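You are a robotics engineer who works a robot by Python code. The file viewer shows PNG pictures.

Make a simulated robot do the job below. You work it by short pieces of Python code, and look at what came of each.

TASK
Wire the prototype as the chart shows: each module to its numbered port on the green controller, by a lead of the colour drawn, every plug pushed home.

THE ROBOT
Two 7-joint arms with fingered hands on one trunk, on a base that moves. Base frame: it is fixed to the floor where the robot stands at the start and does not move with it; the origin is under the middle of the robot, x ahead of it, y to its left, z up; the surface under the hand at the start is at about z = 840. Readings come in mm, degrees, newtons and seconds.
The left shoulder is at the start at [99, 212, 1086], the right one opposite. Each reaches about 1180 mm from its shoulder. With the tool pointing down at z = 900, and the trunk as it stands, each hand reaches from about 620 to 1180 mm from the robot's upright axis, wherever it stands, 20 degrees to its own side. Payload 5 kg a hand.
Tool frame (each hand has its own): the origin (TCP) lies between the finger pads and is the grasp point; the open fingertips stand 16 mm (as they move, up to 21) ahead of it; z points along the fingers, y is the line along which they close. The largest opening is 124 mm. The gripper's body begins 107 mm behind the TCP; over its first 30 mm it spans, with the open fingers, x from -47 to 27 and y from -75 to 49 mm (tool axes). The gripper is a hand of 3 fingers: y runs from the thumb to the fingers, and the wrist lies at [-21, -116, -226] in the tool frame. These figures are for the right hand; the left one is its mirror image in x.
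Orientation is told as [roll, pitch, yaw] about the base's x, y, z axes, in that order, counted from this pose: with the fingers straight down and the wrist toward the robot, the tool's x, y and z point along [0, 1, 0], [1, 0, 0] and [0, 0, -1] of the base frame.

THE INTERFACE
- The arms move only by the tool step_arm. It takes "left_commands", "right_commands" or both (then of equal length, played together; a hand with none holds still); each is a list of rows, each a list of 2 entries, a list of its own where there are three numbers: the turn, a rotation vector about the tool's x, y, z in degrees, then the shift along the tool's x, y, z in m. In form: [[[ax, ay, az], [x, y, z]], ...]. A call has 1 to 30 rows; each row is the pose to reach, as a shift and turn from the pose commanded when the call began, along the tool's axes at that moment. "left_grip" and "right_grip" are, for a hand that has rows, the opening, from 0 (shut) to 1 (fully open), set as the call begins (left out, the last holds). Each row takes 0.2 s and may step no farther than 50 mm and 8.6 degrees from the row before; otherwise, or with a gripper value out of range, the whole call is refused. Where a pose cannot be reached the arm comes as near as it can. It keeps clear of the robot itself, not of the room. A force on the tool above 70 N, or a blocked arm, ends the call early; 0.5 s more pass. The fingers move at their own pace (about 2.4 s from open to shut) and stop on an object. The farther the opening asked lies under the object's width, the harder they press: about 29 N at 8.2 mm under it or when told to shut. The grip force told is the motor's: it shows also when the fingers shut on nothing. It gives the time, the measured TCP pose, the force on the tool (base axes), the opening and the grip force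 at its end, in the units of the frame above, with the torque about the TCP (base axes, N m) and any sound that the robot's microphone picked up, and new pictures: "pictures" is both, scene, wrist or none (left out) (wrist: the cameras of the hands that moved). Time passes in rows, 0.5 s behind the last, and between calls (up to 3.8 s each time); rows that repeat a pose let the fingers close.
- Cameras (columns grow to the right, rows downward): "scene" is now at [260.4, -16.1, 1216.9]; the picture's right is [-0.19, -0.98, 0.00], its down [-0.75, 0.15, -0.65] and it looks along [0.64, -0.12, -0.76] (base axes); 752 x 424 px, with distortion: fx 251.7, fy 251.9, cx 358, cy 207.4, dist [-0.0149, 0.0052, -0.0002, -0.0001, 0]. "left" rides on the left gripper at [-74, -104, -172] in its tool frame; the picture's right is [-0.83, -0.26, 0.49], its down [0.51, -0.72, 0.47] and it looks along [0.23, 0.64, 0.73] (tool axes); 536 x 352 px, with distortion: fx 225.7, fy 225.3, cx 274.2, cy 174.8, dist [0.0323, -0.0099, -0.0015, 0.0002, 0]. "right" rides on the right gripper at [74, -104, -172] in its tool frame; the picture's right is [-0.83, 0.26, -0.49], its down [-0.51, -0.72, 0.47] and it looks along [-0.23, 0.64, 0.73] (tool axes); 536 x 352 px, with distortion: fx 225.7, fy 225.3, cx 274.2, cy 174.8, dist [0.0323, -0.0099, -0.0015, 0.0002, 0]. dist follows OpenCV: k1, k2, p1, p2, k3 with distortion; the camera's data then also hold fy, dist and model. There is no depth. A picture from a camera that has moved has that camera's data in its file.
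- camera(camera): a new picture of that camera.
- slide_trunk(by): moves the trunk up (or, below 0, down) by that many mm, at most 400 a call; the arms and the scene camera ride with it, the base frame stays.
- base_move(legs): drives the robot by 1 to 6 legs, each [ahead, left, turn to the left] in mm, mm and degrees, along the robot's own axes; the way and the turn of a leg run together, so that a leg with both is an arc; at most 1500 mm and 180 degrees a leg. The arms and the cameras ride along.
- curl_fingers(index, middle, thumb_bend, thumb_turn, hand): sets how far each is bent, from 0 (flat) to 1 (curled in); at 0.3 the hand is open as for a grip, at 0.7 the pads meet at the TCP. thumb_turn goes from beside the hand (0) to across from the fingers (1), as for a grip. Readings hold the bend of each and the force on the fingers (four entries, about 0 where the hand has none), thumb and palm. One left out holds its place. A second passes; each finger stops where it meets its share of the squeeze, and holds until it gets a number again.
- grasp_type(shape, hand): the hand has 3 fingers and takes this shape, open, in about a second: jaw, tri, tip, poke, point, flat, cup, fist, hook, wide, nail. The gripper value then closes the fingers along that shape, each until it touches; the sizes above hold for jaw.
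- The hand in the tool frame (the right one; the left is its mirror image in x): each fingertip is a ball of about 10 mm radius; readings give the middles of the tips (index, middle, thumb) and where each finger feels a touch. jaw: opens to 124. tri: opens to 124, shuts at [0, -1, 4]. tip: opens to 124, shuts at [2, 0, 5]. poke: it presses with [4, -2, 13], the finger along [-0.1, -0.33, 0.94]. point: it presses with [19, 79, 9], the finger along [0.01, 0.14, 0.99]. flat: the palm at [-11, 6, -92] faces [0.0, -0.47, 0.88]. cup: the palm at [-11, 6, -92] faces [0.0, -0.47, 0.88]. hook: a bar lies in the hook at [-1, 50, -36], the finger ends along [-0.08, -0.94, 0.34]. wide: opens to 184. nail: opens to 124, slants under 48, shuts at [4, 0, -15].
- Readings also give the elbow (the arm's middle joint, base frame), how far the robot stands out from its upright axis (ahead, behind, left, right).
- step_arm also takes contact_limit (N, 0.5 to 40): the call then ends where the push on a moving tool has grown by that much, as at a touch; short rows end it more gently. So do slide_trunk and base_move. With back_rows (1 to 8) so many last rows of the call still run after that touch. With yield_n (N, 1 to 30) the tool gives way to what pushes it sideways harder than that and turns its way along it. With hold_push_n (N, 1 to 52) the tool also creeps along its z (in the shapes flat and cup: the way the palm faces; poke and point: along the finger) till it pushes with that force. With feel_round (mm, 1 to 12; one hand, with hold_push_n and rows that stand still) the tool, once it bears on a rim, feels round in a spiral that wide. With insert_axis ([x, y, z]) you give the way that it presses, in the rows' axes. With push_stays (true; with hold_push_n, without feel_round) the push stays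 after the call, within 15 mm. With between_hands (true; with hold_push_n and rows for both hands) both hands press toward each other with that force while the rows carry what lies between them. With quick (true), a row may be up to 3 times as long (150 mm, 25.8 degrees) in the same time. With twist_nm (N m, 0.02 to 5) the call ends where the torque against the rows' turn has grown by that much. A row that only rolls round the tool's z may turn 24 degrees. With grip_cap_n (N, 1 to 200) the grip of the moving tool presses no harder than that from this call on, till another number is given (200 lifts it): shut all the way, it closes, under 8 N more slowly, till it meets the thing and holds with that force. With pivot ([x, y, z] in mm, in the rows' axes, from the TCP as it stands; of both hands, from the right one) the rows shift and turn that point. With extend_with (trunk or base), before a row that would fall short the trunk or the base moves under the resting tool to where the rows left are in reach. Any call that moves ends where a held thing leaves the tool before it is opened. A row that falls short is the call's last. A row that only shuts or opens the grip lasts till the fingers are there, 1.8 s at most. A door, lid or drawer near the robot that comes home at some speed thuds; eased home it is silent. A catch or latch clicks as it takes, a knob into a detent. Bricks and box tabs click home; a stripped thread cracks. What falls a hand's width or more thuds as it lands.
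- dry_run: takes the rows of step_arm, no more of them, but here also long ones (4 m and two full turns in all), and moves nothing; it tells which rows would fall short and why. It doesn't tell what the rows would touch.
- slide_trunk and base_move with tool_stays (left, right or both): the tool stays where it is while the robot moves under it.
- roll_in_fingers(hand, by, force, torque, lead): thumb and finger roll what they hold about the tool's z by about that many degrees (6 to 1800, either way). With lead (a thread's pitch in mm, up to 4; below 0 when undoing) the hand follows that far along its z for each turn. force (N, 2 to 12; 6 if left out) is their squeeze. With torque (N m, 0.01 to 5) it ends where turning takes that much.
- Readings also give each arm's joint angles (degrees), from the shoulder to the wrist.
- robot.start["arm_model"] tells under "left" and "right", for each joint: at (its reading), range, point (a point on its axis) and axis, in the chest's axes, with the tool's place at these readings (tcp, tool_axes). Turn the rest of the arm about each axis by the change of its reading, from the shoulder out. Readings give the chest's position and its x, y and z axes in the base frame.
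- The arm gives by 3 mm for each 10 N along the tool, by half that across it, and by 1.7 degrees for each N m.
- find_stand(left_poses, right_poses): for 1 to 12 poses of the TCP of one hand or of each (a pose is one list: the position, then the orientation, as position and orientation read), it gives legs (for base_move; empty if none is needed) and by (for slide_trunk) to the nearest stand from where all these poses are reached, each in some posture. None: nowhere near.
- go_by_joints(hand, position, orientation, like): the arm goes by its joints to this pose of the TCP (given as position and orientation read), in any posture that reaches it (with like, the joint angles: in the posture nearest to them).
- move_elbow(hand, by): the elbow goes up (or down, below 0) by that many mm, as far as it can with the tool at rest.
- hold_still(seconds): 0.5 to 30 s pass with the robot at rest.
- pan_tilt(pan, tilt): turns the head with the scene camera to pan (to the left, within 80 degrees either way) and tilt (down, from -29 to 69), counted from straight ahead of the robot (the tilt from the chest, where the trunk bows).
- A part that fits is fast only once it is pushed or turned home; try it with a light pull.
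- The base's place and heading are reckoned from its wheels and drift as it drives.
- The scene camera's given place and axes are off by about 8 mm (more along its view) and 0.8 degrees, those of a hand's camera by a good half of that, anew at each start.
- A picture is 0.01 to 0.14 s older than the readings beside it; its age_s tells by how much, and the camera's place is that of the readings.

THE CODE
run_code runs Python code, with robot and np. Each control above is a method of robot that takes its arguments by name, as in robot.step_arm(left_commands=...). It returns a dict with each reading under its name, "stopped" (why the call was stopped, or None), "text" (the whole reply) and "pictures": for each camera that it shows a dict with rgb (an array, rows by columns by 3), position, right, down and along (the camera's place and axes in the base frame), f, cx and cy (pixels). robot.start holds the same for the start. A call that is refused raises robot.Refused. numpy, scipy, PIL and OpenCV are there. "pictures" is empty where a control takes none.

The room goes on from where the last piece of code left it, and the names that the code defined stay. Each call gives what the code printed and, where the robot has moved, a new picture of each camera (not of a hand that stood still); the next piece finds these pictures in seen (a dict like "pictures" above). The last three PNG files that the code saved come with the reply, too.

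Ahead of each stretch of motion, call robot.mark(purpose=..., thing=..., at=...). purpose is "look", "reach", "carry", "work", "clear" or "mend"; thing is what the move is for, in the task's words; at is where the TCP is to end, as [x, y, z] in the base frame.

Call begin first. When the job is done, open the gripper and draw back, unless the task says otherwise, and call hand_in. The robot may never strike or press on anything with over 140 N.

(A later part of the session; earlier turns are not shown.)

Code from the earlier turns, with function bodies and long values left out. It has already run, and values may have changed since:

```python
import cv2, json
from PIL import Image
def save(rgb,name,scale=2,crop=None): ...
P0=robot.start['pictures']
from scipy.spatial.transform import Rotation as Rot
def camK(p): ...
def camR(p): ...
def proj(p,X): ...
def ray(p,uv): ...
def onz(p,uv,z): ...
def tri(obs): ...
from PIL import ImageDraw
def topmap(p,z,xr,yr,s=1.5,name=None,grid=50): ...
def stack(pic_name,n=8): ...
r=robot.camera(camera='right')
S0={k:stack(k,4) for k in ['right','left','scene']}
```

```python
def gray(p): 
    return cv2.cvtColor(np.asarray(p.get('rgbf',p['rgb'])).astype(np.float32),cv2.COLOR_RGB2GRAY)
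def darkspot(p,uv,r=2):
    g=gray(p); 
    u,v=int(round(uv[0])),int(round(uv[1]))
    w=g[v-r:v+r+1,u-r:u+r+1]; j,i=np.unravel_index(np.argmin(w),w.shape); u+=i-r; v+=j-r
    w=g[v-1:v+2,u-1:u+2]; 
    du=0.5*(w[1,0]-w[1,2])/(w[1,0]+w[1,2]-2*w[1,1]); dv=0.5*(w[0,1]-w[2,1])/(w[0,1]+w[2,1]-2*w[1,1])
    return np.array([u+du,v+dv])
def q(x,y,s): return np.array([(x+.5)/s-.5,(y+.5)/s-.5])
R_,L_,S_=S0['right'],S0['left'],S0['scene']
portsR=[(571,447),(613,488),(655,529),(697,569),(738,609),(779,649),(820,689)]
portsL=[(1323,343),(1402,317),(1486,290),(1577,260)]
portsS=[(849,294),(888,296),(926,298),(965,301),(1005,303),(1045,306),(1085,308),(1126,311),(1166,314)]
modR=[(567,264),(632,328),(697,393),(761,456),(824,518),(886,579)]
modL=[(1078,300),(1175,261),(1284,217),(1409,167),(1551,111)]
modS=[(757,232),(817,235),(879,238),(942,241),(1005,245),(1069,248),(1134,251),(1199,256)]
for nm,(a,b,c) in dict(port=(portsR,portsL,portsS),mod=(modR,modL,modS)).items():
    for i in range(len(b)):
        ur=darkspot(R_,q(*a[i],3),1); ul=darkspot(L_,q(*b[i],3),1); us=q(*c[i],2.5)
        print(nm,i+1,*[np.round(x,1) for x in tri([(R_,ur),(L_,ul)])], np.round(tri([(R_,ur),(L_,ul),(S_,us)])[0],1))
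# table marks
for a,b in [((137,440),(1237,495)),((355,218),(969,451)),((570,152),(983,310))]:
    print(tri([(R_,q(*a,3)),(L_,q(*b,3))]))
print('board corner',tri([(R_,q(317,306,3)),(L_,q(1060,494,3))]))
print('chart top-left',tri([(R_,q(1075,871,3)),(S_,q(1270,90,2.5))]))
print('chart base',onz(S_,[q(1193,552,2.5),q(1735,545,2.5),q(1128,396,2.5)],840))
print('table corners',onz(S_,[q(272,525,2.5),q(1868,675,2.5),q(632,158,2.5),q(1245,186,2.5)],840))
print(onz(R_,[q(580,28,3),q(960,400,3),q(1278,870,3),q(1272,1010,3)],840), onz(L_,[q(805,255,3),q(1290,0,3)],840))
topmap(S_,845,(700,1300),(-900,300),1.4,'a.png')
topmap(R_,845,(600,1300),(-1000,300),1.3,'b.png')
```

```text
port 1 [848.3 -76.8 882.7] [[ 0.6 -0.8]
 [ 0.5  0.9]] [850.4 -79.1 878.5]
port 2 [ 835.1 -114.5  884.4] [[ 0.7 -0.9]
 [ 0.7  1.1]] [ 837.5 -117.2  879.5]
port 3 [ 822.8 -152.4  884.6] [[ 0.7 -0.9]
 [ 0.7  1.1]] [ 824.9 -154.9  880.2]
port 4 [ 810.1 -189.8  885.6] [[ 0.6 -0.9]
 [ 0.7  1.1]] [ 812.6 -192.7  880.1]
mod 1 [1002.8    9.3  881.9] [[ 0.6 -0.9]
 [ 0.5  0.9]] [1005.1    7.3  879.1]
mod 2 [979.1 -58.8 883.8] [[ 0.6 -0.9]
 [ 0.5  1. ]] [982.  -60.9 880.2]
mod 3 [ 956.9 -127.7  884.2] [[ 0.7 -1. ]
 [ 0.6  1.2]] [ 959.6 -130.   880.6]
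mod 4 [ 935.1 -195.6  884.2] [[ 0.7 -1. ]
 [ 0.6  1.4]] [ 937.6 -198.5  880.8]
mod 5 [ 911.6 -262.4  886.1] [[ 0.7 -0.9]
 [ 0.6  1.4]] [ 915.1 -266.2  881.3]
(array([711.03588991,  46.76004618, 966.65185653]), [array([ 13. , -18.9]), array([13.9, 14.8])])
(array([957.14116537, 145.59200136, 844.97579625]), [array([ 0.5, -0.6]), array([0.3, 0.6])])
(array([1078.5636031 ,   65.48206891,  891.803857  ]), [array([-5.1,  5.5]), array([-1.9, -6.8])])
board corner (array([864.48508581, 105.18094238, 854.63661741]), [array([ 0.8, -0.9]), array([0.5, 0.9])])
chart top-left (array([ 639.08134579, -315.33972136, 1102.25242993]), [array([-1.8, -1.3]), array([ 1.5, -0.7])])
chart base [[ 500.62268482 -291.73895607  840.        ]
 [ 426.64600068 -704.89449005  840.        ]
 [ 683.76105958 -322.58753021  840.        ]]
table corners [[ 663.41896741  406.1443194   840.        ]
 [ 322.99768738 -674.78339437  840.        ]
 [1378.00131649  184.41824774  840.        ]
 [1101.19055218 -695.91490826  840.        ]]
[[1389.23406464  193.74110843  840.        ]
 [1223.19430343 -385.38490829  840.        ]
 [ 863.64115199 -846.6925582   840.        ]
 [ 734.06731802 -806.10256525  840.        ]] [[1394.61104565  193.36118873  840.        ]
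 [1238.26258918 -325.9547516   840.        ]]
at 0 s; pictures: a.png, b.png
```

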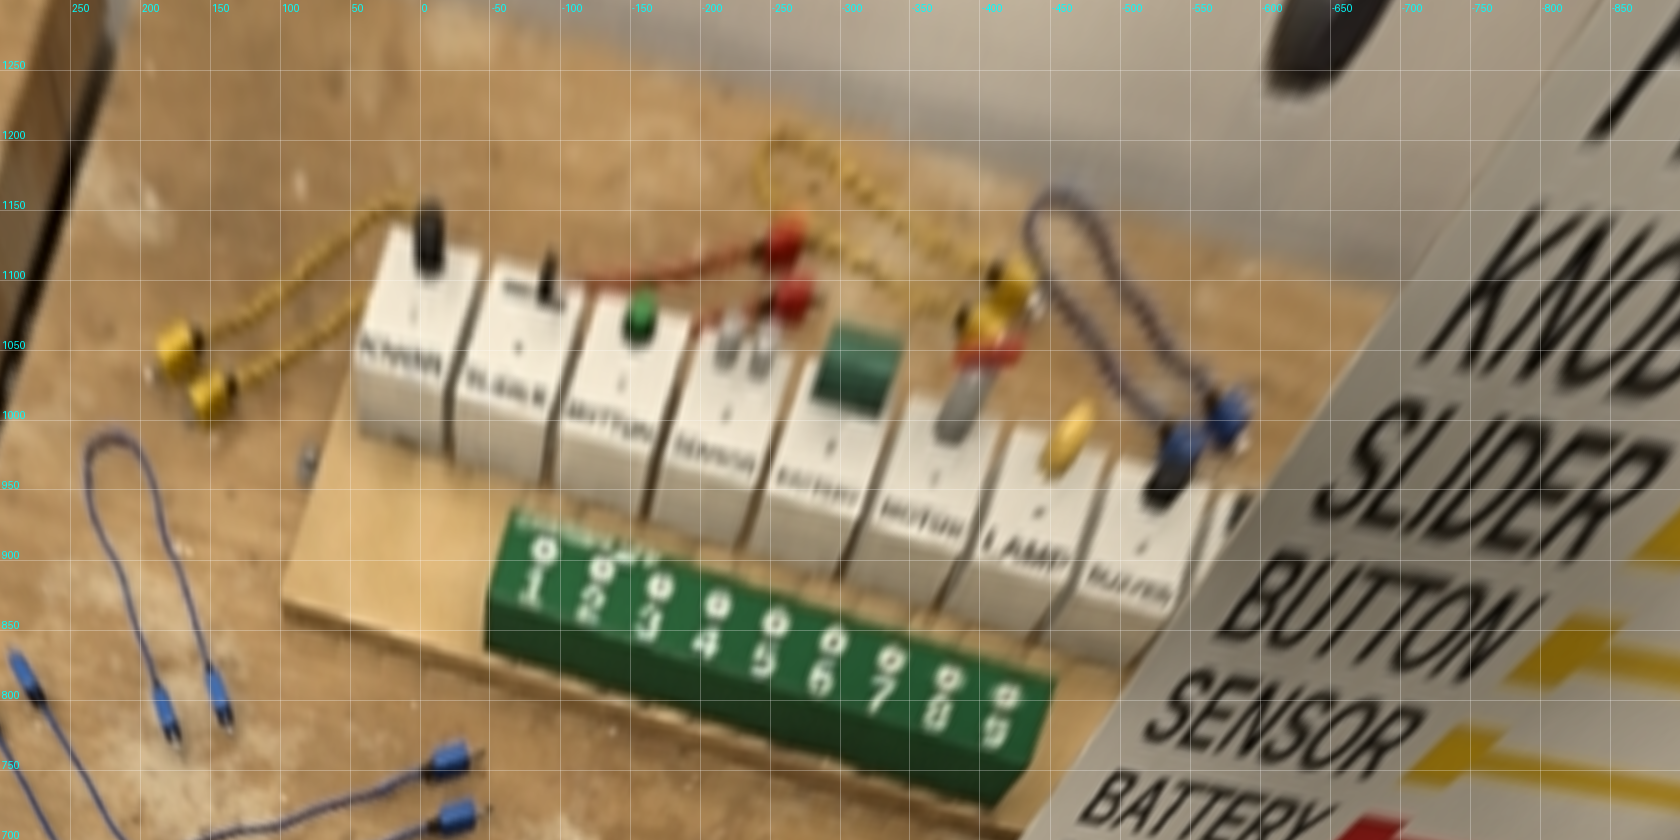

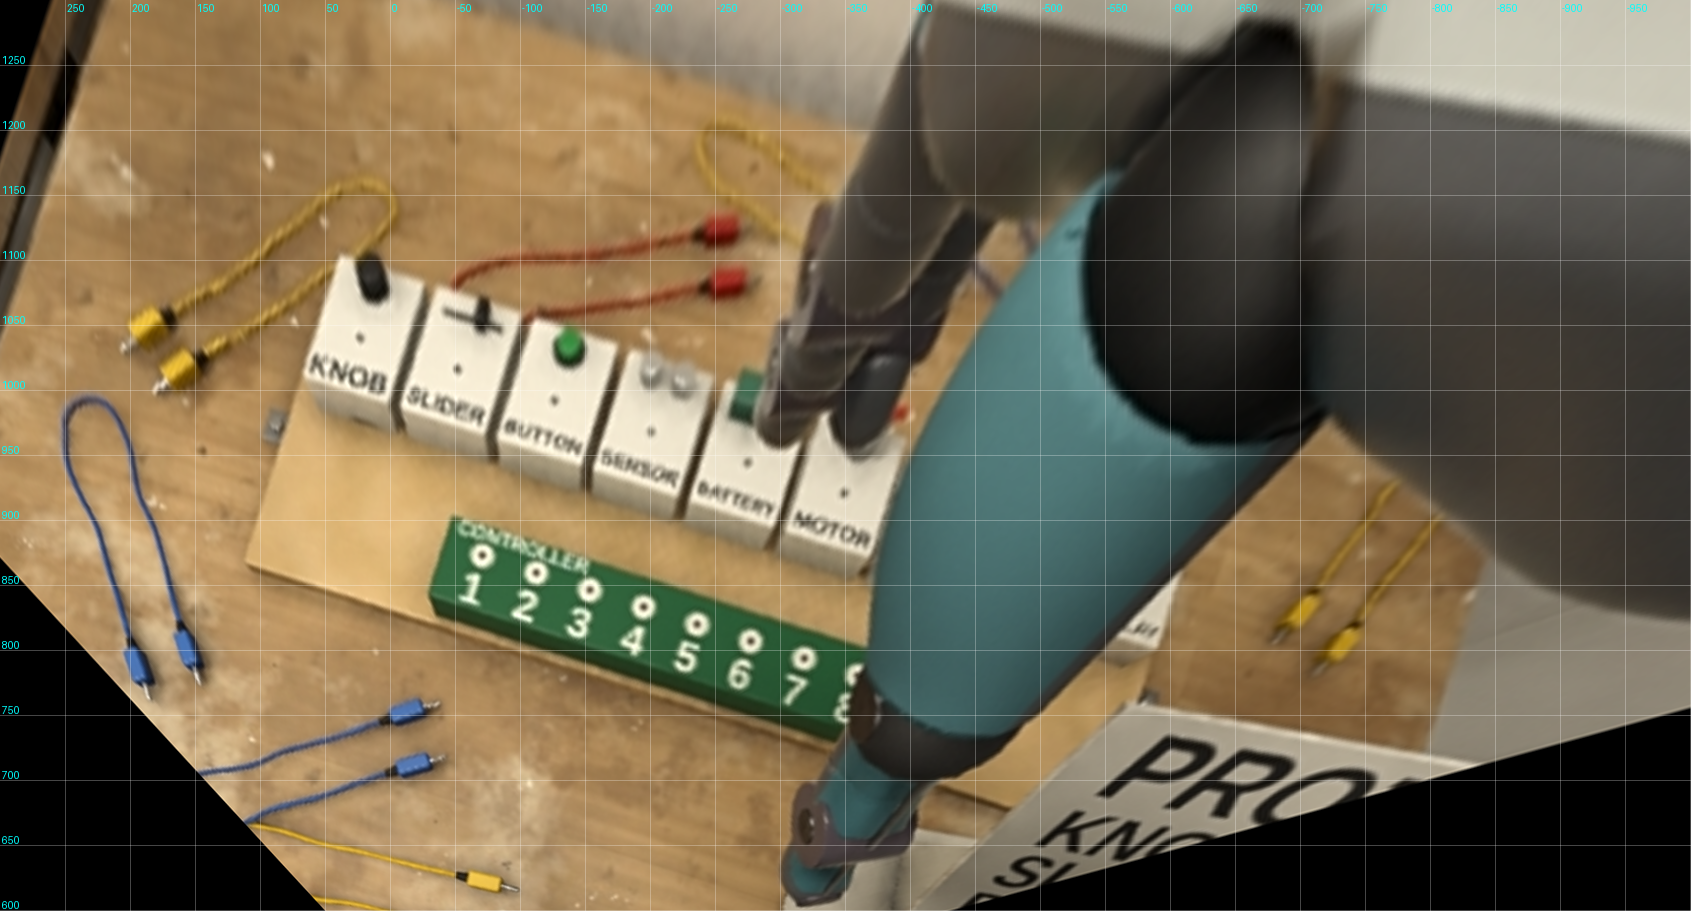

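```python
AM=robot.start['arm_model']
R0=np.array([[0,1,0],[1,0,0],[0,0,-1.]]).T  # columns = tool axes at zero orientation
def rpy2R(o): return Rot.from_euler('xyz',o,degrees=True).as_matrix()@R0
def R2rpy(R): return Rot.from_matrix(R@R0.T).as_euler('xyz',degrees=True)
def rv(v): return Rot.from_rotvec(np.radians(v)).as_matrix()
def rvec(R): return np.degrees(Rot.from_matrix(R).as_rotvec())
ST=dict(robot.start)
def pose(h,s=None):
    s=s or ST
    return np.array(s[h+'_position'],float),rpy2R(s[h+'_orientation'])
def chest(s=None):
    s=s or ST
    C=np.array(s['chest axes'],float).T; U,_,Vt=np.linalg.svd(C)
    return np.array(s['chest position'],float),U@Vt
for h in ['left','right']:
    p,R=pose(h); c,C=chest()
    print(h,c+C@np.array(AM[h]['tcp']),p, np.round(C@np.array(AM[h]['tool_axes']).T,3).tolist())
    cam=P0[h]; print(' cam in tool',R.T@(cam['position']-p), np.round(camR(cam)@R,4).tolist())
# table frame
psi=np.radians(-18.2); TU=np.array([np.cos(psi),np.sin(psi),0]); TV=np.array([-np.sin(psi),np.cos(psi),0]); TO=np.array([799.,-229.,0]); EZ=np.array([0,0,1.])
def T2B(u,v,z): return TO+u*TU+v*TV+z*EZ
def B2T(X): X=np.asarray(X,float)-TO; return np.array([X@TU,X@TV,X@EZ]).T
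def hd(a): return np.array([np.cos(np.radians(a)),np.sin(np.radians(a)),0])
def pickR(h,head,th,camup=True):
    a=hd(head); t=np.radians(th)
    z=np.sin(t)*a-np.cos(t)*EZ; up=np.cos(t)*a+np.sin(t)*EZ
    sg=(1 if h=='right' else -1)*(1 if camup else -1)
    x=sg*up; y=np.cross(z,x)
    return np.c_[x,y,z]
def rel(h,p1,R1,base=None):
    p,R=base or pose(h)
    return [rvec(R.T@R1).tolist(),(R.T@(p1-p)/1000).tolist()]
R1=pickR('left',-75,45); print(R2rpy(R1))
r=robot.dry_run(left_commands=[rel('left',np.array([757,-15,900.]),R1)]); print(r)
r=robot.dry_run(left_commands=[rel('left',np.array([1100,-420,900.]),pickR('left',-125,45))]); print(r)
print(robot.find_stand(left_poses=[[1100,-420,850]+R2rpy(pickR('left',-125,45)).tolist()]))
```

```text
left [ 670.78249894  219.6        1138.63018593] [ 671.5  220.5 1138.6] [[-0.0, 1.0, 0.0], [1.0, 0.0, 0.0], [0.0, 0.0, -1.0]]
 cam in tool [ -75.2 -105.9 -173.2] [[-0.8288, -0.2624, 0.4943], [0.5085, -0.722, 0.4693], [0.2336, 0.6403, 0.7318]]
right [ 660.68447249 -212.2        1107.86218531] [ 660.  -212.8 1107.4] [[0.0, 1.0, 0.001], [1.0, 0.0, -0.0], [-0.0, 0.001, -1.0]]
 cam in tool [  73.9        -104.59859655 -172.78282206] [[-0.8304, 0.2617, -0.492], [-0.5065, -0.7222, 0.471], [-0.2321, 0.6403, 0.7322]]
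[-45.   0.  15.]
{'stopped': None, 'text': 'every row is in reach\nleft fingertips at the last pose, as now bent (base frame): [[827.0, -7.0, 903.0], [822.0, 10.0, 885.0], [687.0, -36.0, 898.0]]', 'every row is in reach': '', 'left fingertips at the last pose, as now bent (base frame)': [[827.0, -7.0, 903.0], [822.0, 10.0, 885.0], [687.0, -36.0, 898.0]], 'pictures': {}}
{'stopped': None, 'text': 'left hand would fall short: row 1 (row 1: the arm is stretched; short by 187.0 mm and 13.0 degrees; no clear posture reaches the last pose from here; it does with the base 300.0 mm ahead and 0.0 to the left; with extend_with the robot looks for a place from which the rows are in reach)\nleft fingertips at the last pose, as now bent (base frame): [[1152.0, -470.0, 903.0], [1161.0, -456.0, 885.0], [1039.0, -381.0, 898.0]]', 'left hand would fall short': 'row 1 (row 1: the arm is stretched; short by 187.0 mm and 13.0 degrees; no clear posture reaches the last pose from here; it does with the base 300.0 mm ahead and 0.0 to the left; with extend_with the robot looks for a place from which the rows are in reach)', 'left fingertips at the last pose, as now bent (base frame)': [[1152.0, -470.0, 903.0], [1161.0, -456.0, 885.0], [1039.0, -381.0, 898.0]], 'pictures': {}}
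{'stopped': None, 'text': 'legs: [[300.0, -225.0, 0.0]]\nby: 0.0', 'legs': [[300.0, -225.0, 0.0]], 'by': 0.0, 'pictures': {}}
at 0 s; pictures: scene
```

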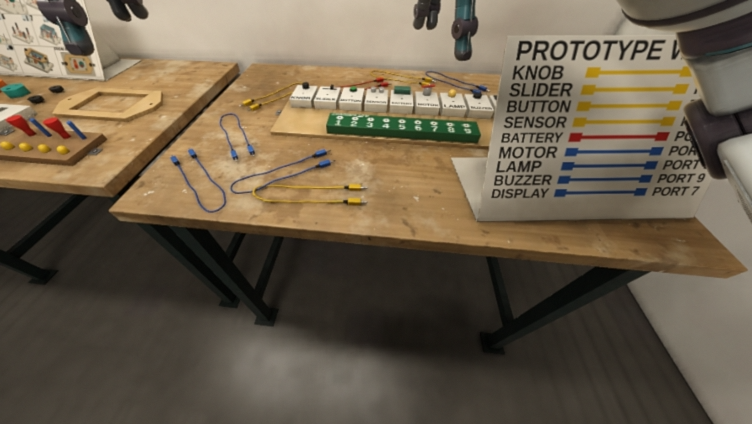

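```python
from scipy.optimize import least_squares
class Arm:
    def __init__(s,h):
        m=AM[h]; s.h=h; s.q0=np.array(m['at']); s.rng=np.array(m['range']); s.pt=np.array(m['point'],float)
        s.ax=np.array(m['axis'],float); s.ax/=np.linalg.norm(s.ax,axis=1)[:,None]
        s.tcp=np.array(m['tcp'],float); U,_,Vt=np.linalg.svd(np.array(m['tool_axes']).T); s.Rt=U@Vt
        s.K=[np.array([[0,-a[2],a[1]],[a[2],0,-a[0]],[-a[1],a[0],0]]) for a in s.ax]; s.K2=[k@k for k in s.K]
    def fk(s,q,ch):
        t,R=ch; t=t.copy(); P=np.zeros((7,3)); A=np.zeros((7,3)); d=np.radians(q-s.q0)
        for i in range(7):
            P[i]=R@s.pt[i]+t; A[i]=R@s.ax[i]
            Ri=np.eye(3)+np.sin(d[i])*s.K[i]+(1-np.cos(d[i]))*s.K2[i]
            t=t+R@(s.pt[i]-Ri@s.pt[i]); R=R@Ri
        return R@s.tcp+t,R@s.Rt,P,A
    def ik(s,p,R,ch,q,it=60,qn=None,elb=None,we=0.0):
        q=np.array(q,float)
        for k in range(it):
            pp,RR,P,A=s.fk(q,ch)
            E=R@RR.T; w=0.5*np.array([E[2,1]-E[1,2],E[0,2]-E[2,0],E[1,0]-E[0,1]]); sn=np.linalg.norm(w); ang=np.arctan2(sn,(np.trace(E)-1)/2)
            w=w/max(sn,1e-9)*ang
            e=np.r_[(p-pp)/300,w]
            J=np.r_[np.cross(A,pp-P).T/300,A.T]
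            if np.linalg.norm(e)<3e-4 and (elb is None or k>25): break
            free=np.ones(7,bool)
            for _ in range(3):
                Jf=J*free; Ji=Jf.T@np.linalg.inv(Jf@Jf.T+1e-3*np.eye(6)); dq=Ji@e
                if elb is not None and k<=25:
                    Je=np.zeros((3,7)); Je[:,:3]=np.cross(A[:3],P[3]-P[:3]).T/300
                    dq=dq+((np.eye(7)-Ji@Jf)@(Je.T@((elb-P[3])/300)*free))*0.3
                m=np.abs(dq).max()
                if m>0.35: dq*=0.35/m
                qn_=q+np.degrees(dq); bad=((qn_<s.rng[:,0])&(q<=s.rng[:,0]+1e-6))|((qn_>s.rng[:,1])&(q>=s.rng[:,1]-1e-6))
                if not (bad&free).any(): break
                free&=~bad
            q=np.clip(qn_,s.rng[:,0],s.rng[:,1])
        return q,np.linalg.norm(e)
ARM={h:Arm(h) for h in ['left','right']}
for h in ARM:
    pp,RR,P,A=ARM[h].fk(np.array(ST[h+'_joint angles']),chest()); print(np.round(P,0).tolist(),ST[h+'_elbow'])
leads={'Y1':[(620,-72,-103),(582,-65,-103)],'B1':[(757,-15,-75),(715,-20,-75)],'B2':[(790,195,-160),(805,155,-160)],'B3':[(797,333,30),(820,298,30)],
'Y2':[(1050,187,125),(1015,163,125)],'R':[(1125,-255,-80),(1085,-262,-80)],'Y3':[(1100,-420,-120),(1065,-405,-120)],'B4':[(1005,-578,-135),(980,-548,-135)],'Y4':[(825,-700,148),(803,-737,148)]}
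for k,v in leads.items(): print(k,[ (np.round(B2T([a,b,0])[:2]).tolist(),c+18) for a,b,c in v])
save(S0['left']['rgb'],'a.png',14,(370,225,440,290))
save(S0['scene']['rgb'],'b.png',10,(400,0,500,70))
save(S0['scene']['rgb'],'c.png',8,(340,55,510,120))
```

```text
[[100.0, 128.0, 1086.0], [100.0, 212.0, 1086.0], [197.0, 316.0, 1071.0], [445.0, 544.0, 1061.0], [501.0, 458.0, 1164.0], [555.0, 241.0, 1364.0], [588.0, 241.0, 1320.0]] [446.3, 543.1, 1060.6]
[[100.0, -128.0, 1086.0], [100.0, -211.0, 1086.0], [192.0, -320.0, 1070.0], [429.0, -558.0, 1055.0], [488.0, -464.0, 1150.0], [545.0, -233.0, 1333.0], [578.0, -233.0, 1289.0]] [425.2, -557.8, 1056.5]
Y1 [([-219.0, 93.0], -85), ([-257.0, 88.0], -85)]
B1 [([-107.0, 190.0], -57), ([-145.0, 172.0], -57)]
B2 [([-141.0, 400.0], -142), ([-114.0, 367.0], -142)]
B3 [([-177.0, 533.0], 48), ([-145.0, 507.0], 48)]
Y2 [([109.0, 474.0], 143), ([83.0, 440.0], 143)]
R [([318.0, 77.0], -62), ([282.0, 58.0], -62)]
Y3 [([346.0, -87.0], -102), ([308.0, -84.0], -102)]
B4 [([305.0, -267.0], -117), ([272.0, -247.0], -117)]
Y4 [([172.0, -439.0], 166), ([162.0, -481.0], 166)]
at 0 s; pictures: a.png, b.png, c.png
```

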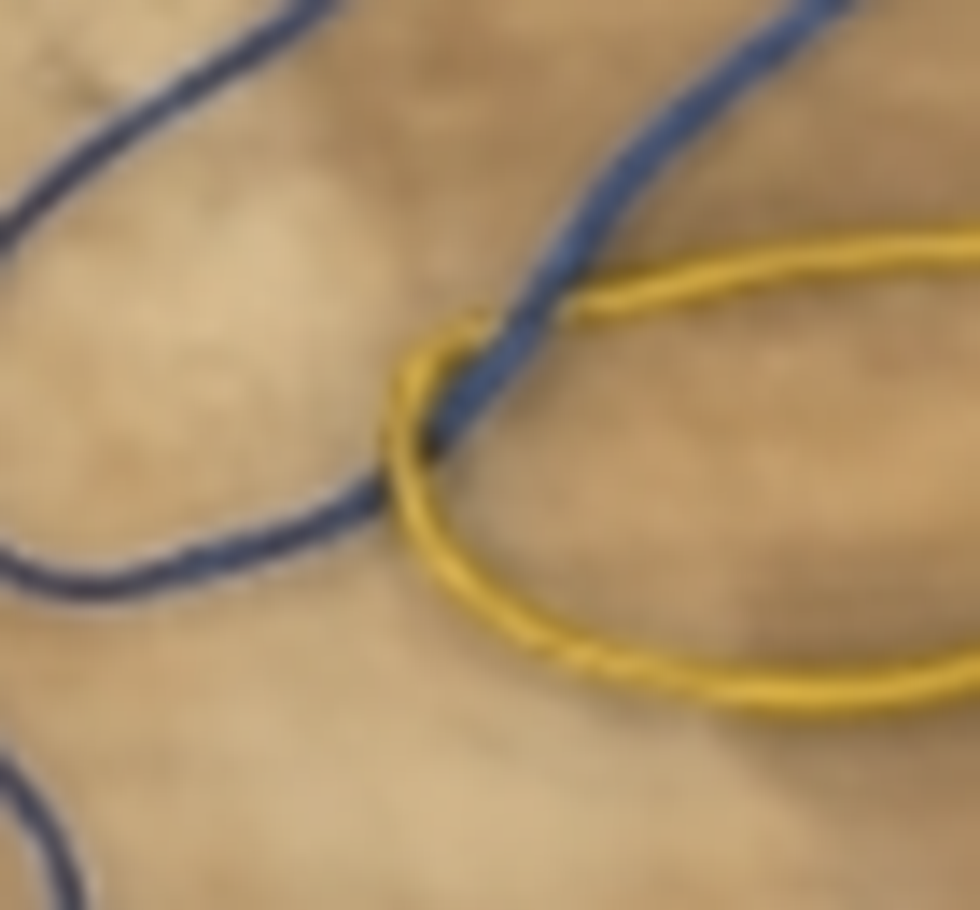

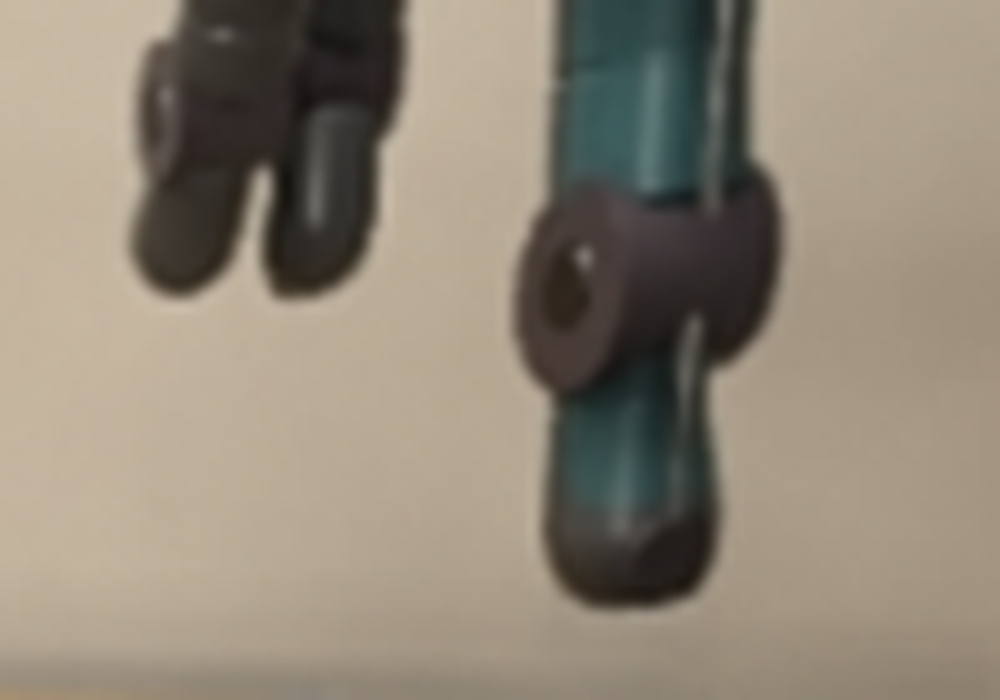

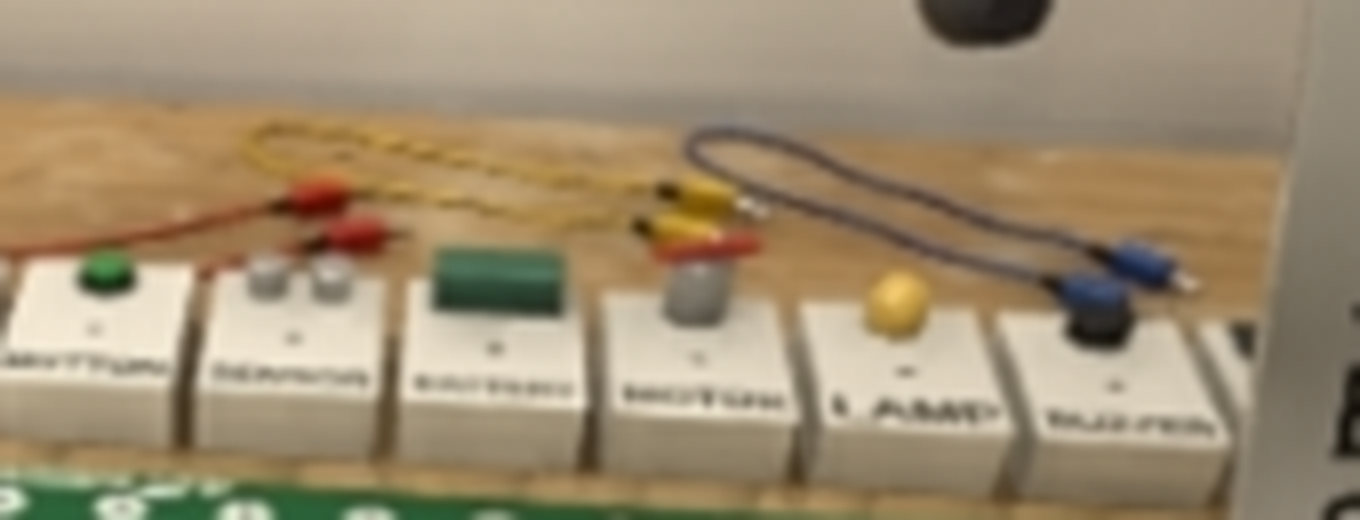

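```python
# everything below in table frame (u,v,z)
def hand_spheres(h):
    S=np.array([[3,16,4,10],[0,-16,4,10],[6,32,-25,14],[0,-36,-22,15],[0,45,-60,18],[0,-50,-65,22],[-5,25,-100,32],[0,-55,-105,28],[-10,-15,-125,42],[-15,-55,-155,42],[-21,-88,-190,45],[-21,-116,-226,52],[74,-104,-172,30],[35,-95,-180,28]],float)
    if h=='left': S[:,0]*=-1
    return S
HS={h:hand_spheres(h) for h in ARM}
def arm_spheres(h,q,ch):
    p,R,P,A=ARM[h].fk(q,ch)
    H=np.c_[p+HS[h][:,:3]@R.T,HS[h][:,3]]
    t=np.linspace(0,1,8)[:,None]
    U=np.c_[P[1]+(P[3]-P[1])*t,np.full(8,65)][2:]
    F=np.c_[P[3]+(P[5]-P[3])*t,np.linspace(62,50,8)][1:]
    return np.r_[H,U,F]
CH_A=np.array([-264,-153,840.]); CH_B=np.array([-205,-570,840.]); CH_T=np.array([-125,-130,1104.])
def d_chart(X):
    e1=CH_B-CH_A; L1=np.linalg.norm(e1); e1=e1/L1; e2=CH_T-CH_A; e2=e2-e1*(e2@e1); L2=np.linalg.norm(e2); e2/=L2
    D=X-CH_A; a=np.clip(D@e1,-5,L1); b=np.clip(D@e2,0,L2)
    d1=np.linalg.norm(D-a[:,None]*e1-b[:,None]*e2,axis=1)
    return d1
def d_box(X,lo,hi):
    d=np.maximum(np.array(lo)-X,X-np.array(hi)); return np.linalg.norm(np.maximum(d,0),axis=1)+np.minimum(d.max(1),0)
def clear(h,q,ch,det=False):
    S=arm_spheres(h,q,ch); X=S[:,:3]; r=S[:,3]
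    c={'chart':(d_chart(X)-r).min(),'table':(d_box(X,[-320,-575,790],[430,1800,840])-r)[4:].min(),'wall':(460-X[:,0]-r).min(),
       'mods':(d_box(X,[80,-325,840],[180,325,915])-r)[6:].min(),'ctrl':(d_box(X,[-35,-185,840],[25,185,915])-r)[6:].min()}
    Xc=(X-ch[0])@ch[1]
    c['self']=(d_box(Xc,[-120,-150,-500],[120,150,150])-r)[np.r_[0:14,17:len(X)]].min()
    return c if det else min(c.values())
def stand_chest(u,v,head,dz=0):
    Rz=rv([0,0,head]); c,C=chest(robot.start)
    return np.array([u,v,0])+Rz@(c+[0,0,dz]),Rz@C
rng=np.random.default_rng(0)
def sols(h,p,R,ch,n=14):
    A=ARM[h]; out=[]
    sh=ch[0]+ch[1]@A.pt[1]; w=p+R@np.array([-21*(1 if h=='right' else -1),-116,-226])
    if np.linalg.norm(w-sh)>918: return out
    for i in range(n):
        q=A.q0+rng.normal(size=7)*[30,30,40,25,70,70,100]; q=np.clip(q,A.rng[:,0]+5,A.rng[:,1]-5)
        q,e=A.ik(p,R,ch,q,40)
        if e<1e-3: out.append(q)
    return out
def margin(h,q): return np.minimum(q-ARM[h].rng[:,0],ARM[h].rng[:,1]-q).min()
def best(h,p,R,ch,n=14):
    b=None
    for q in sols(h,p,R,ch,n):
        c=clear(h,q,ch,True); s=min(c['chart'],c['table']+20,c['wall'],c['self']+20,c['mods']+20,c['ctrl']+20,margin(h,q)*5+20)
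        if b is None or s>b[0]: b=(s,q,c)
    return b
def insR(h,lean,th,camup=True):
    # lean: heading in which the hand leans away from the plug
    return Rot.from_rotvec(np.cross(hd(lean),-EZ)*np.pi/2).as_matrix()@pickR(h,lean,th,camup)
LT={k:[(np.r_[B2T([a,b,0])[:2],850],c+18) for a,b,c in v] for k,v in leads.items()}
import time; t0=time.time()
for st in [(-830,-32,18),(-700,50,0),(-620,0,0)]:
    ch=stand_chest(*st); print(st)
    for k,v in LT.items():
        o=[]
        for h in ['left','right']:
            for cu in [True,False]:
                b=best(h,v[0][0],pickR(h,v[0][1],45,cu),ch,8); o.append(None if b is None else int(b[0]))
        print(' ',k,o)
print(time.time()-t0)
```

```text
(-830, -32, 18)
  Y1 [53, 53, 53, 37]
  B1 [53, 53, 20, 35]
  B2 [53, 20, None, None]
  B3 [40, 53, 53, 33]
  Y2 [None, None, None, None]
  R [None, None, None, -21]
  Y3 [None, None, None, None]
  B4 [None, None, None, None]
  Y4 [None, None, None, None]
(-700, 50, 0)
  Y1 [None, 53, 53, 53]
  B1 [None, 53, 36, 45]
  B2 [53, 21, 26, None]
  B3 [-36, None, None, 53]
  Y2 [None, -3, 24, None]
  R [25, None, None, -5]
  Y3 [42, None, None, 23]
  B4 [None, None, None, 6]
  Y4 [None, None, None, None]
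(-620, 0, 0)
  Y1 [None, 54, 53, 49]
  B1 [None, 53, 20, 53]
  B2 [53, 27, 20, None]
  B3 [None, None, None, 37]
  Y2 [None, -3, -21, None]
  R [25, 53, None, -19]
  Y3 [42, None, None, -38]
  B4 [53, None, None, 15]
  Y4 [None, None, None, -41]
2.418842315673828
at 0 s; pictures: none, as the robot has not moved
```

```python
print('right wall foot',B2T(onz(S_,[[630,287],[711,423]],0)))
def ev(h,p,R,ch,n=16):
    b=best(h,p,R,ch,n); return '  . ' if b is None else '%4d'%b[0]
for st in [(-830,-32,18),(-720,0,0),(-720,-100,0),(-640,-100,0),(-640,50,-15)]:
    ch=stand_chest(*st); print('STAND',st)
    print(' picks LU LD RU RD:',' | '.join(k+''.join(ev(h,v[0][0],pickR(h,v[0][1],45,cu),ch) for h in ['left','right'] for cu in [True,False]) for k,v in LT.items()))
    for nm,p in [('m1',(120,288)),('m4',(120,72)),('m6',(120,-72)),('m8',(120,-216)),('m9',(120,-288)),('p1',(0,160)),('p5',(0,0)),('p9',(0,-160))]:
        print('  ',nm,'LU',''.join(ev('left',np.r_[p,896.],insR('left',l,45,True),ch,10) for l in [90,135,180,225,270]),' LD',''.join(ev('left',np.r_[p,896.],insR('left',l,45,False),ch,10) for l in [90,135,180,225,270]),
          ' RU',''.join(ev('right',np.r_[p,896.],insR('right',l,45,True),ch,10) for l in [90,135,180,225,270]))
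```

```text
right wall foot [[   98.21987573 -1264.42625637     0.        ]
 [ -420.78409248 -1254.99575476     0.        ]]
STAND (-830, -32, 18)
 picks LU LD RU RD: Y1  53  54  20  53 | B1  53  53  35  24 | B2  54  24  .   .  | B3  53  53  53  53 | Y2  .   .   .   .  | R  .   .   .   -5 | Y3  .   .   .   .  | B4  .   .   .   .  | Y4  .   .   .   . 
   m1 LU   .   .   49  43  40  LD   48  46  47  34  .   RU   .   35  21  33  . 
   m4 LU   .   41  43  43  40  LD   36  36  40  .   .   RU   39   0  -5 -51 -47
   m6 LU   .   41  43  25  .   LD   36  36  -4  .   .   RU   32 -16 -18 -51 -33
   m8 LU   .   .   43  .   .   LD   36 -12  .   .   .   RU    3 -32 -29  -5  . 
   m9 LU   .   .    6  .   .   LD   36 -49  .   .   .   RU  -12 -46 -31 -10  . 
   p1 LU   .   51  51  43  43  LD   56  54  39  44  .   RU   57  46  38   0  19
   p5 LU   .   43  51  43 -30  LD   36  36 -29  .   .   RU   30  27 -37 -16  20
   p9 LU   .   42  22 -42  .   LD   22 -26 -39  .   .   RU  -26 -37 -32 -28  20
STAND (-720, 0, 0)
 picks LU LD RU RD: Y1  .   53  53  42 | B1  .   53  .   53 | B2  54  23  .   .  | B3  35  48  .   53 | Y2  .   -3  .   .  | R  25  .   .   -5 | Y3  42  .   .   .  | B4  .   .   .  -14 | Y4  .   .   .   . 
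   m1 LU   .   48  49  43  40  LD   48  46  47  29  .   RU   .   50  43  41  . 
   m4 LU   43  41  43  43  40  LD   36  36 -58  42  .   RU   43 -22   2  41  23
   m6 LU   43  41  43  25  42  LD   36  30   7  .   .   RU   40 -21 -20  20 -22
   m8 LU   43  41  43   3 -10  LD   36   6 -40  .   .   RU  -25 -33 -28  28 -36
   m9 LU   .   41  43  -5  .   LD   36  -2  .   .   .   RU    7 -40 -32 -31 -11
   p1 LU   31  51  51  43  43  LD   56  54  45  44  22  RU   57  56   0  14 -32
   p5 LU   40  43  51  43 -30  LD   36  36 -29   2  20  RU   33  10 -37 -10  28
   p9 LU   40  42  22 -42 -50  LD   22 -26  .  -39  .   RU   20 -37 -32 -25  31
STAND (-720, -100, 0)
 picks LU LD RU RD: Y1  .   53  24  42 | B1  31  53  .   43 | B2  53  52  .   .  | B3  43  54  .  -16 | Y2  .   -3  .   .  | R  25  .   .   -5 | Y3  42  .   .   .  | B4  .   .   .  -40 | Y4  .   .   .   . 
   m1 LU   .   48  49  43  40  LD   48  46  47  35  .   RU   .   21  43  32  . 
   m4 LU   24  41  43  43  40  LD   36  36  40  33  .   RU   33  25   4  33   5
   m6 LU   43  41  43  25  40  LD   36  36  15  27  .   RU   14 -47  -2  29  17
   m8 LU   43  41  43   3  -2  LD   36   6 -28  .   .   RU   21 -38 -23  .   15
   m9 LU   43  41  43  -5 -19  LD   36  -2  .   .   .   RU   -6 -36 -37  10 -38
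   p1 LU   41  51  51  43  43  LD   56  54  21  44  29  RU   33  55 -32  15   2
   p5 LU   40  43  51  43 -30  LD   36  36 -29   1  20  RU   36  36 -37   0 -42
   p9 LU   40  42  22 -42 -50  LD   22 -26 -39 -28  .   RU  -40 -37 -32 -21  24
STAND (-640, -100, 0)
 picks LU LD RU RD: Y1  .   53  32  22 | B1  .   53  .   36 | B2  53  50  .   .  | B3  39  53  .   .  | Y2  .   -3  .   .  | R  25  53  .   -5 | Y3  42  .   .  -19 | B4  50  .   .  -13 | Y4  .   .  -56 -63
   m1 LU   21  48  49  43  40  LD   48  46  47  31  29  RU   .   29  20  41   2
   m4 LU   43  41  43  43  40  LD   36  36  40  42  25  RU   43  13  25  31 -34
   m6 LU   43  41  43  25  43  LD   36  36  21  20  .   RU   37 -10 -13  32  43
   m8 LU   43  41  43   3  34  LD   36   6 -12  24  .   RU   40 -25 -25  25  34
   m9 LU   43  41  43  -5  17  LD   36  -2  -9  .   .   RU   23 -36 -34  20  36
   p1 LU   41  51  51  22  43  LD   56  .   34  44  36  RU   34  56 -43  30  40
   p5 LU   40  43  48  37 -30  LD   36  .  -29  20  36  RU   43 -11 -37   5  40
   p9 LU   40  42  22 -42 -50  LD   22 -26 -39  -7  38  RU  -28 -37 -32 -41 -11
STAND (-640, 50, -15)
 picks LU LD RU RD: Y1  .   36  35  37 | B1  .   53  .   49 | B2  53  33  .   .  | B3  .   .   .  -30 | Y2  20  -3  .   .  | R  25  53  .   -5 | Y3  42  .   .  -13 | B4  53  .   .  -29 | Y4  .   .   .   . 
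   m1 LU   46  48  49  43  40  LD   48  46  32  24  27  RU   .   38  38  41 -18
   m4 LU   43  41  43  43  40  LD   36  36  40  42  20  RU   33  23 -11  41  31
   m6 LU   43  41  43  25  43  LD   36  36  27  31  .   RU   40 -46 -16  30  33
   m8 LU   43  41  43   3  43  LD   36  -3   8  13  .   RU  -22 -32 -28 -33  -8
   m9 LU   43  41  43  -5  18  LD   36  -2  -8  .   .   RU   11 -43 -40 -32 -33
   p1 LU   41  51  .   .   31  LD   44  .   20  32  36  RU   37  12  -1  16  29
   p5 LU   40  43  25  43 -30  LD   36  .  -29  31  20  RU   40  19 -37  -6  22
   p9 LU   40  42  22 -42 -50  LD   22 -26 -39  -1  29  RU  -13 -37 -32 -27 -26
at 0 s; pictures: none, as the robot has not moved
```

```python
CAMT={h:(pose(h,robot.start)[1].T@(P0[h]['position']-pose(h,robot.start)[0]), camR(P0[h])@pose(h,robot.start)[1]) for h in ARM}
def vcam(h,p,R):
    c=dict(P0[h]); t,M=CAMT[h]; c['position']=p+R@t; A=M@R.T; c['right'],c['down'],c['along']=A; return c
chB=chest(); qR=np.array(ST['right_joint angles'])
ch_now=stand_chest(-830,-32,18.2); ch_late=stand_chest(-640,-50,0)
for pos,o in [([640,-430,1270],[15,-10,15]),([600,-450,1260],[20,-10,15]),([620,-450,1280],[15,-20,20]),([600,-430,1260],[10,-20,30])]:
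    p=np.array(pos,float);R=rpy2R(o)
    for elb in [None,np.array([250,-650,1250.])]:
        q_,e=ARM['right'].ik(p,R,chB,qR,80,elb=elb)
        P=ARM['right'].fk(q_,chB)[2]
        print(pos,o,np.round(q_),round(e,4),'elbow',P[3].round(),'chart',round(clear('right',q_,ch_now,True)['chart']),round(clear('right',q_,ch_late,True)['chart']))
    c=vcam('right',p,R); print('   ',proj(c,[T2B(0,160,880),T2B(0,-160,880),T2B(120,-288,880),T2B(167,-460,845)]).round().tolist(), proj(c,[[640+u,50+v,z] for u,v,z in [(0,160,880),(0,-160,880),(120,-288,880),(167,-460,845),(320,0,845)]]).round().tolist())
    print('   ',robot.dry_run(right_commands=[rel('right',p,R)])['text'][:200])
```

```text
[640, -430, 1270] [15, -10, 15] [ 115.   66.  -21.   99.  -86.   99. -158.] 0.0 elbow [ 307. -644. 1080.] chart 150 160
[640, -430, 1270] [15, -10, 15] [ 140.   76.  -57.   99.  -75.   86. -161.] 0.0001 elbow [ 233. -669. 1140.] chart 150 160
    [[167.0, 186.0], [230.0, 273.0], [298.0, 285.0], [353.0, 337.0]] [[8.0, 170.0], [103.0, 243.0], [188.0, 237.0], [249.0, 267.0], [165.0, 157.0]]
    every row is in reach
right fingertips at the last pose, as now bent (base frame): [[706.0, -402.0, 1281.0], [714.0, -425.0, 1274.0], [572.0, -448.0, 1256.0]]
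[600, -450, 1260] [20, -10, 15] [ 108.   73.  -16.  101.  -77.   96. -158.] 0.0 elbow [ 251. -666. 1072.] chart 142 141
[600, -450, 1260] [20, -10, 15] [ 126.   81.  -41.  101.  -70.   87. -161.] 0.0001 elbow [ 200. -680. 1112.] chart 142 141
    [[185.0, 182.0], [247.0, 258.0], [312.0, 270.0], [371.0, 319.0]] [[47.0, 174.0], [131.0, 233.0], [206.0, 227.0], [265.0, 254.0], [181.0, 158.0]]
    every row is in reach
right fingertips at the last pose, as now bent (base frame): [[665.0, -422.0, 1272.0], [674.0, -444.0, 1263.0], [532.0, -467.0, 1246.0]]
[620, -450, 1280] [15, -20, 20] [ 106.   73.  -14.  101.  -78.   88. -167.] 0.0 elbow [ 248. -667. 1069.] chart 157 161
[620, -450, 1280] [15, -20, 20] [ 124.   81.  -39.  101.  -70.   79. -169.] 0.0001 elbow [ 196. -680. 1110.] chart 157 161
    [[167.0, 207.0], [221.0, 296.0], [290.0, 315.0], [349.0, 380.0]] [[20.0, 182.0], [97.0, 256.0], [181.0, 256.0], [241.0, 293.0], [168.0, 182.0]]
    every row is in reach
right fingertips at the last pose, as now bent (base frame): [[680.0, -418.0, 1303.0], [692.0, -439.0, 1296.0], [557.0, -472.0, 1254.0]]
[600, -430, 1260] [10, -20, 30] [  99.   67.   -2.  105.  -79.   95. -172.] 0.0001 elbow [ 286. -650. 1030.] chart 140 138
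[600, -430, 1260] [10, -20, 30] [  99.   67.   -2.  105.  -79.   95. -172.] 0.0001 elbow [ 286. -650. 1030.] chart 140 138
    [[191.0, 196.0], [230.0, 290.0], [297.0, 324.0], [350.0, 405.0]] [[66.0, 153.0], [123.0, 230.0], [198.0, 245.0], [250.0, 292.0], [194.0, 173.0]]
    every row is in reach
right fingertips at the last pose, as now bent (base frame): [[654.0, -388.0, 1282.0], [669.0, -408.0, 1278.0], [542.0, -463.0, 1234.0]]
at 0 s; pictures: scene
```

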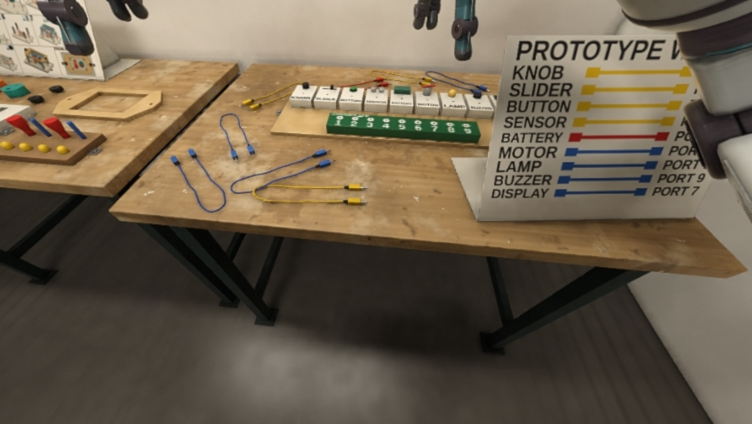

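```python
from scipy.spatial.transform import Slerp
from scipy.interpolate import BSpline
LOG=[]
def upd(r,show=True,h=None):
    global ST
    ST={**ST,**{k:v for k,v in r.items() if k!='pictures'}}
    LOG.append({k:v for k,v in r.items() if k!='pictures'})
    if show:
        for hh in ([h] if h else ['left','right']):
            if hh+'_position' in r:
                print(hh,'t',r.get('clock'),'p',r[hh+'_position'],'o',r[hh+'_orientation'],'F',r.get(hh+'_wrist_force'),'w',r.get(hh+'_gripper_width'),'g',r.get(hh+'_finger_force'),'q',r.get(hh+'_joint angles'),'elb',r.get(hh+'_elbow'))
        if r.get('stopped'): print('STOPPED:',r['stopped'])
        extra=[l for l in r['text'].split('\n') if not l.startswith(('left_','right_','clock','trunk travel','robot x','stands out','chest','head pan'))]
        if extra: print('  |',' | '.join(extra))
    return r
def bez(ps,t):
    ps=np.array(ps,float); n=len(ps)
    if n==2: return ps[0]+np.outer(t,ps[1]-ps[0])
    k=min(n-1,2); kn=np.r_[[0]*k,np.linspace(0,1,n-k+1),[1]*k]
    return BSpline(kn,ps,k)(t)
def path(ps,Rs,step=40,astep=7.5,ts=None,nmin=2,e0=True,e1=True):
    """ps: control points (smooth curve), Rs: orientations at curve parameters ts"""
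    t=np.linspace(0,1,401); X=bez(ps,t)
    ts=np.linspace(0,1,len(Rs)) if ts is None else np.array(ts,float)
    RR=Slerp(ts,Rot.from_matrix(np.array(Rs)))(t)
    d=np.maximum(np.linalg.norm(np.diff(X,axis=0),axis=1)/step,np.degrees((RR[:-1].inv()*RR[1:]).magnitude())/astep)
    s=np.r_[0,np.cumsum(d+1e-9)]; L=s[-1]
    for n in range(nmin,200):
        w=np.ones(n)
        if n>=4:
            if e0: w[0]=0.5
            if e1: w[-1]=0.35; w[-2]=0.7
        if w.sum()>=L: break
    ss=np.cumsum(w)/w.sum()*L; tt=np.clip(np.interp(ss,s,t),0,1); tt[-1]=1
    return list(zip(bez(ps,tt),Slerp(ts,Rot.from_matrix(np.array(Rs)))(tt).as_matrix()))
def rows_of(h,PL,base=None): return [rel(h,p,R,base) for p,R in PL]
def play(h,PL,grip=None,base=None,show=True,**kw):
    r=None
    for i in range(0,len(PL),30):
        a={h+'_commands':rows_of(h,PL[i:i+30],base)}
        if grip is not None and i==0: a[h+'_grip']=float(grip)
        r=robot.step_arm(**a,**kw); upd(r,show,h); base=None
        if r['stopped']: break
    return r
p,R=pose('right')
PL=path([p,p+[-10,0,140],[600,-450,1260]],[R,rpy2R([20,-10,15])])
print(len(PL),robot.dry_run(right_commands=rows_of('right',PL))['text'][:60])
robot.mark(purpose='look',thing='wiring chart',at=[600,-450,1260])
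r=play('right',PL)
print(r['text'])
S1={k:stack(k,4) for k in ['right','scene']}
save(S1['scene']['rgb'],'a.png',4,(440,10,752,240))
save(S1['right']['rgb'],'b.png',3)
```

```text
10 every row is in reach
right fingertips at the last pose, as 
right t 2.5 p [599.7, -451.2, 1263.0] o [20.3, -10.3, 15.0] F [0.5, -0.3, 0.1] w 123.7 g 0.0 q [115.2, 77.9, -27.9, 101.0, -72.8, 90.3, -159.8] elb [219.6, -674.3, 1095.1]
  | right joints allow a turn about the tool's z of: [70.0, -10.0]
clock: 2.5
left_position: [671.4, 220.5, 1138.6]
left_orientation: [0.0, 0.0, 0.0]
left_wrist_force: [0.7, 0.3, 0.2]
left_ft_torque: [-0.01, 0.03, -0.01]
left_gripper_width: 123.6
left_finger_force: 0.0
left_shape: jaw
left_bend: [0.3, 0.3, 0.3, 0.97]
left_finger forces: [0.1, 0.0, 0.1, 0.1, 0.0, 0.1]
left_fingertips: [[-9.0, 71.8, 4.2], [15.6, 71.2, 4.8], [0.1, -71.9, 1.9]]
left_joint angles: [117.0, 46.7, -38.7, 118.4, 68.4, -115.0, 53.0]
left_elbow: [443.1, 545.2, 1061.4]
right_position: [599.7, -451.2, 1263.0]
right_orientation: [20.3, -10.3, 15.0]
right_wrist_force: [0.5, -0.3, 0.1]
right_ft_torque: [-0.03, 0.01, 0.02]
right_gripper_width: 123.7
right_finger_force: 0.0
right_shape: jaw
right_bend: [0.3, 0.3, 0.3, 0.97]
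right_finger forces: [0.1, 0.1, 0.0, 0.0, 0.0, 0.1]
right_fingertips: [[9.3, 71.4, 3.7], [-16.4, 71.7, 5.4], [0.2, -72.2, 1.9]]
right_joint angles: [115.2, 77.9, -27.9, 101.0, -72.8, 90.3, -159.8]
right_elbow: [219.6, -674.3, 1095.1]
right joints allow a turn about the tool's z of: [70.0, -10.0]
trunk travel left (down, up): [-275.0, 288.0]
robot x, y, heading: [0.2, -1.8, 0.0]
stands out: [766.0, 297.0, 640.0, 756.0]
chest position: [82.2, -0.7, 1101.0]
chest axes: [[0.8083, 0.0001, -0.5888], [-0.0001, 1.0, 0.0001], [0.5888, 0.0, 0.8083]]
head pan, tilt: [-11.0, 49.6]
at 2 s; pictures: scene, right, a.png, b.png
```

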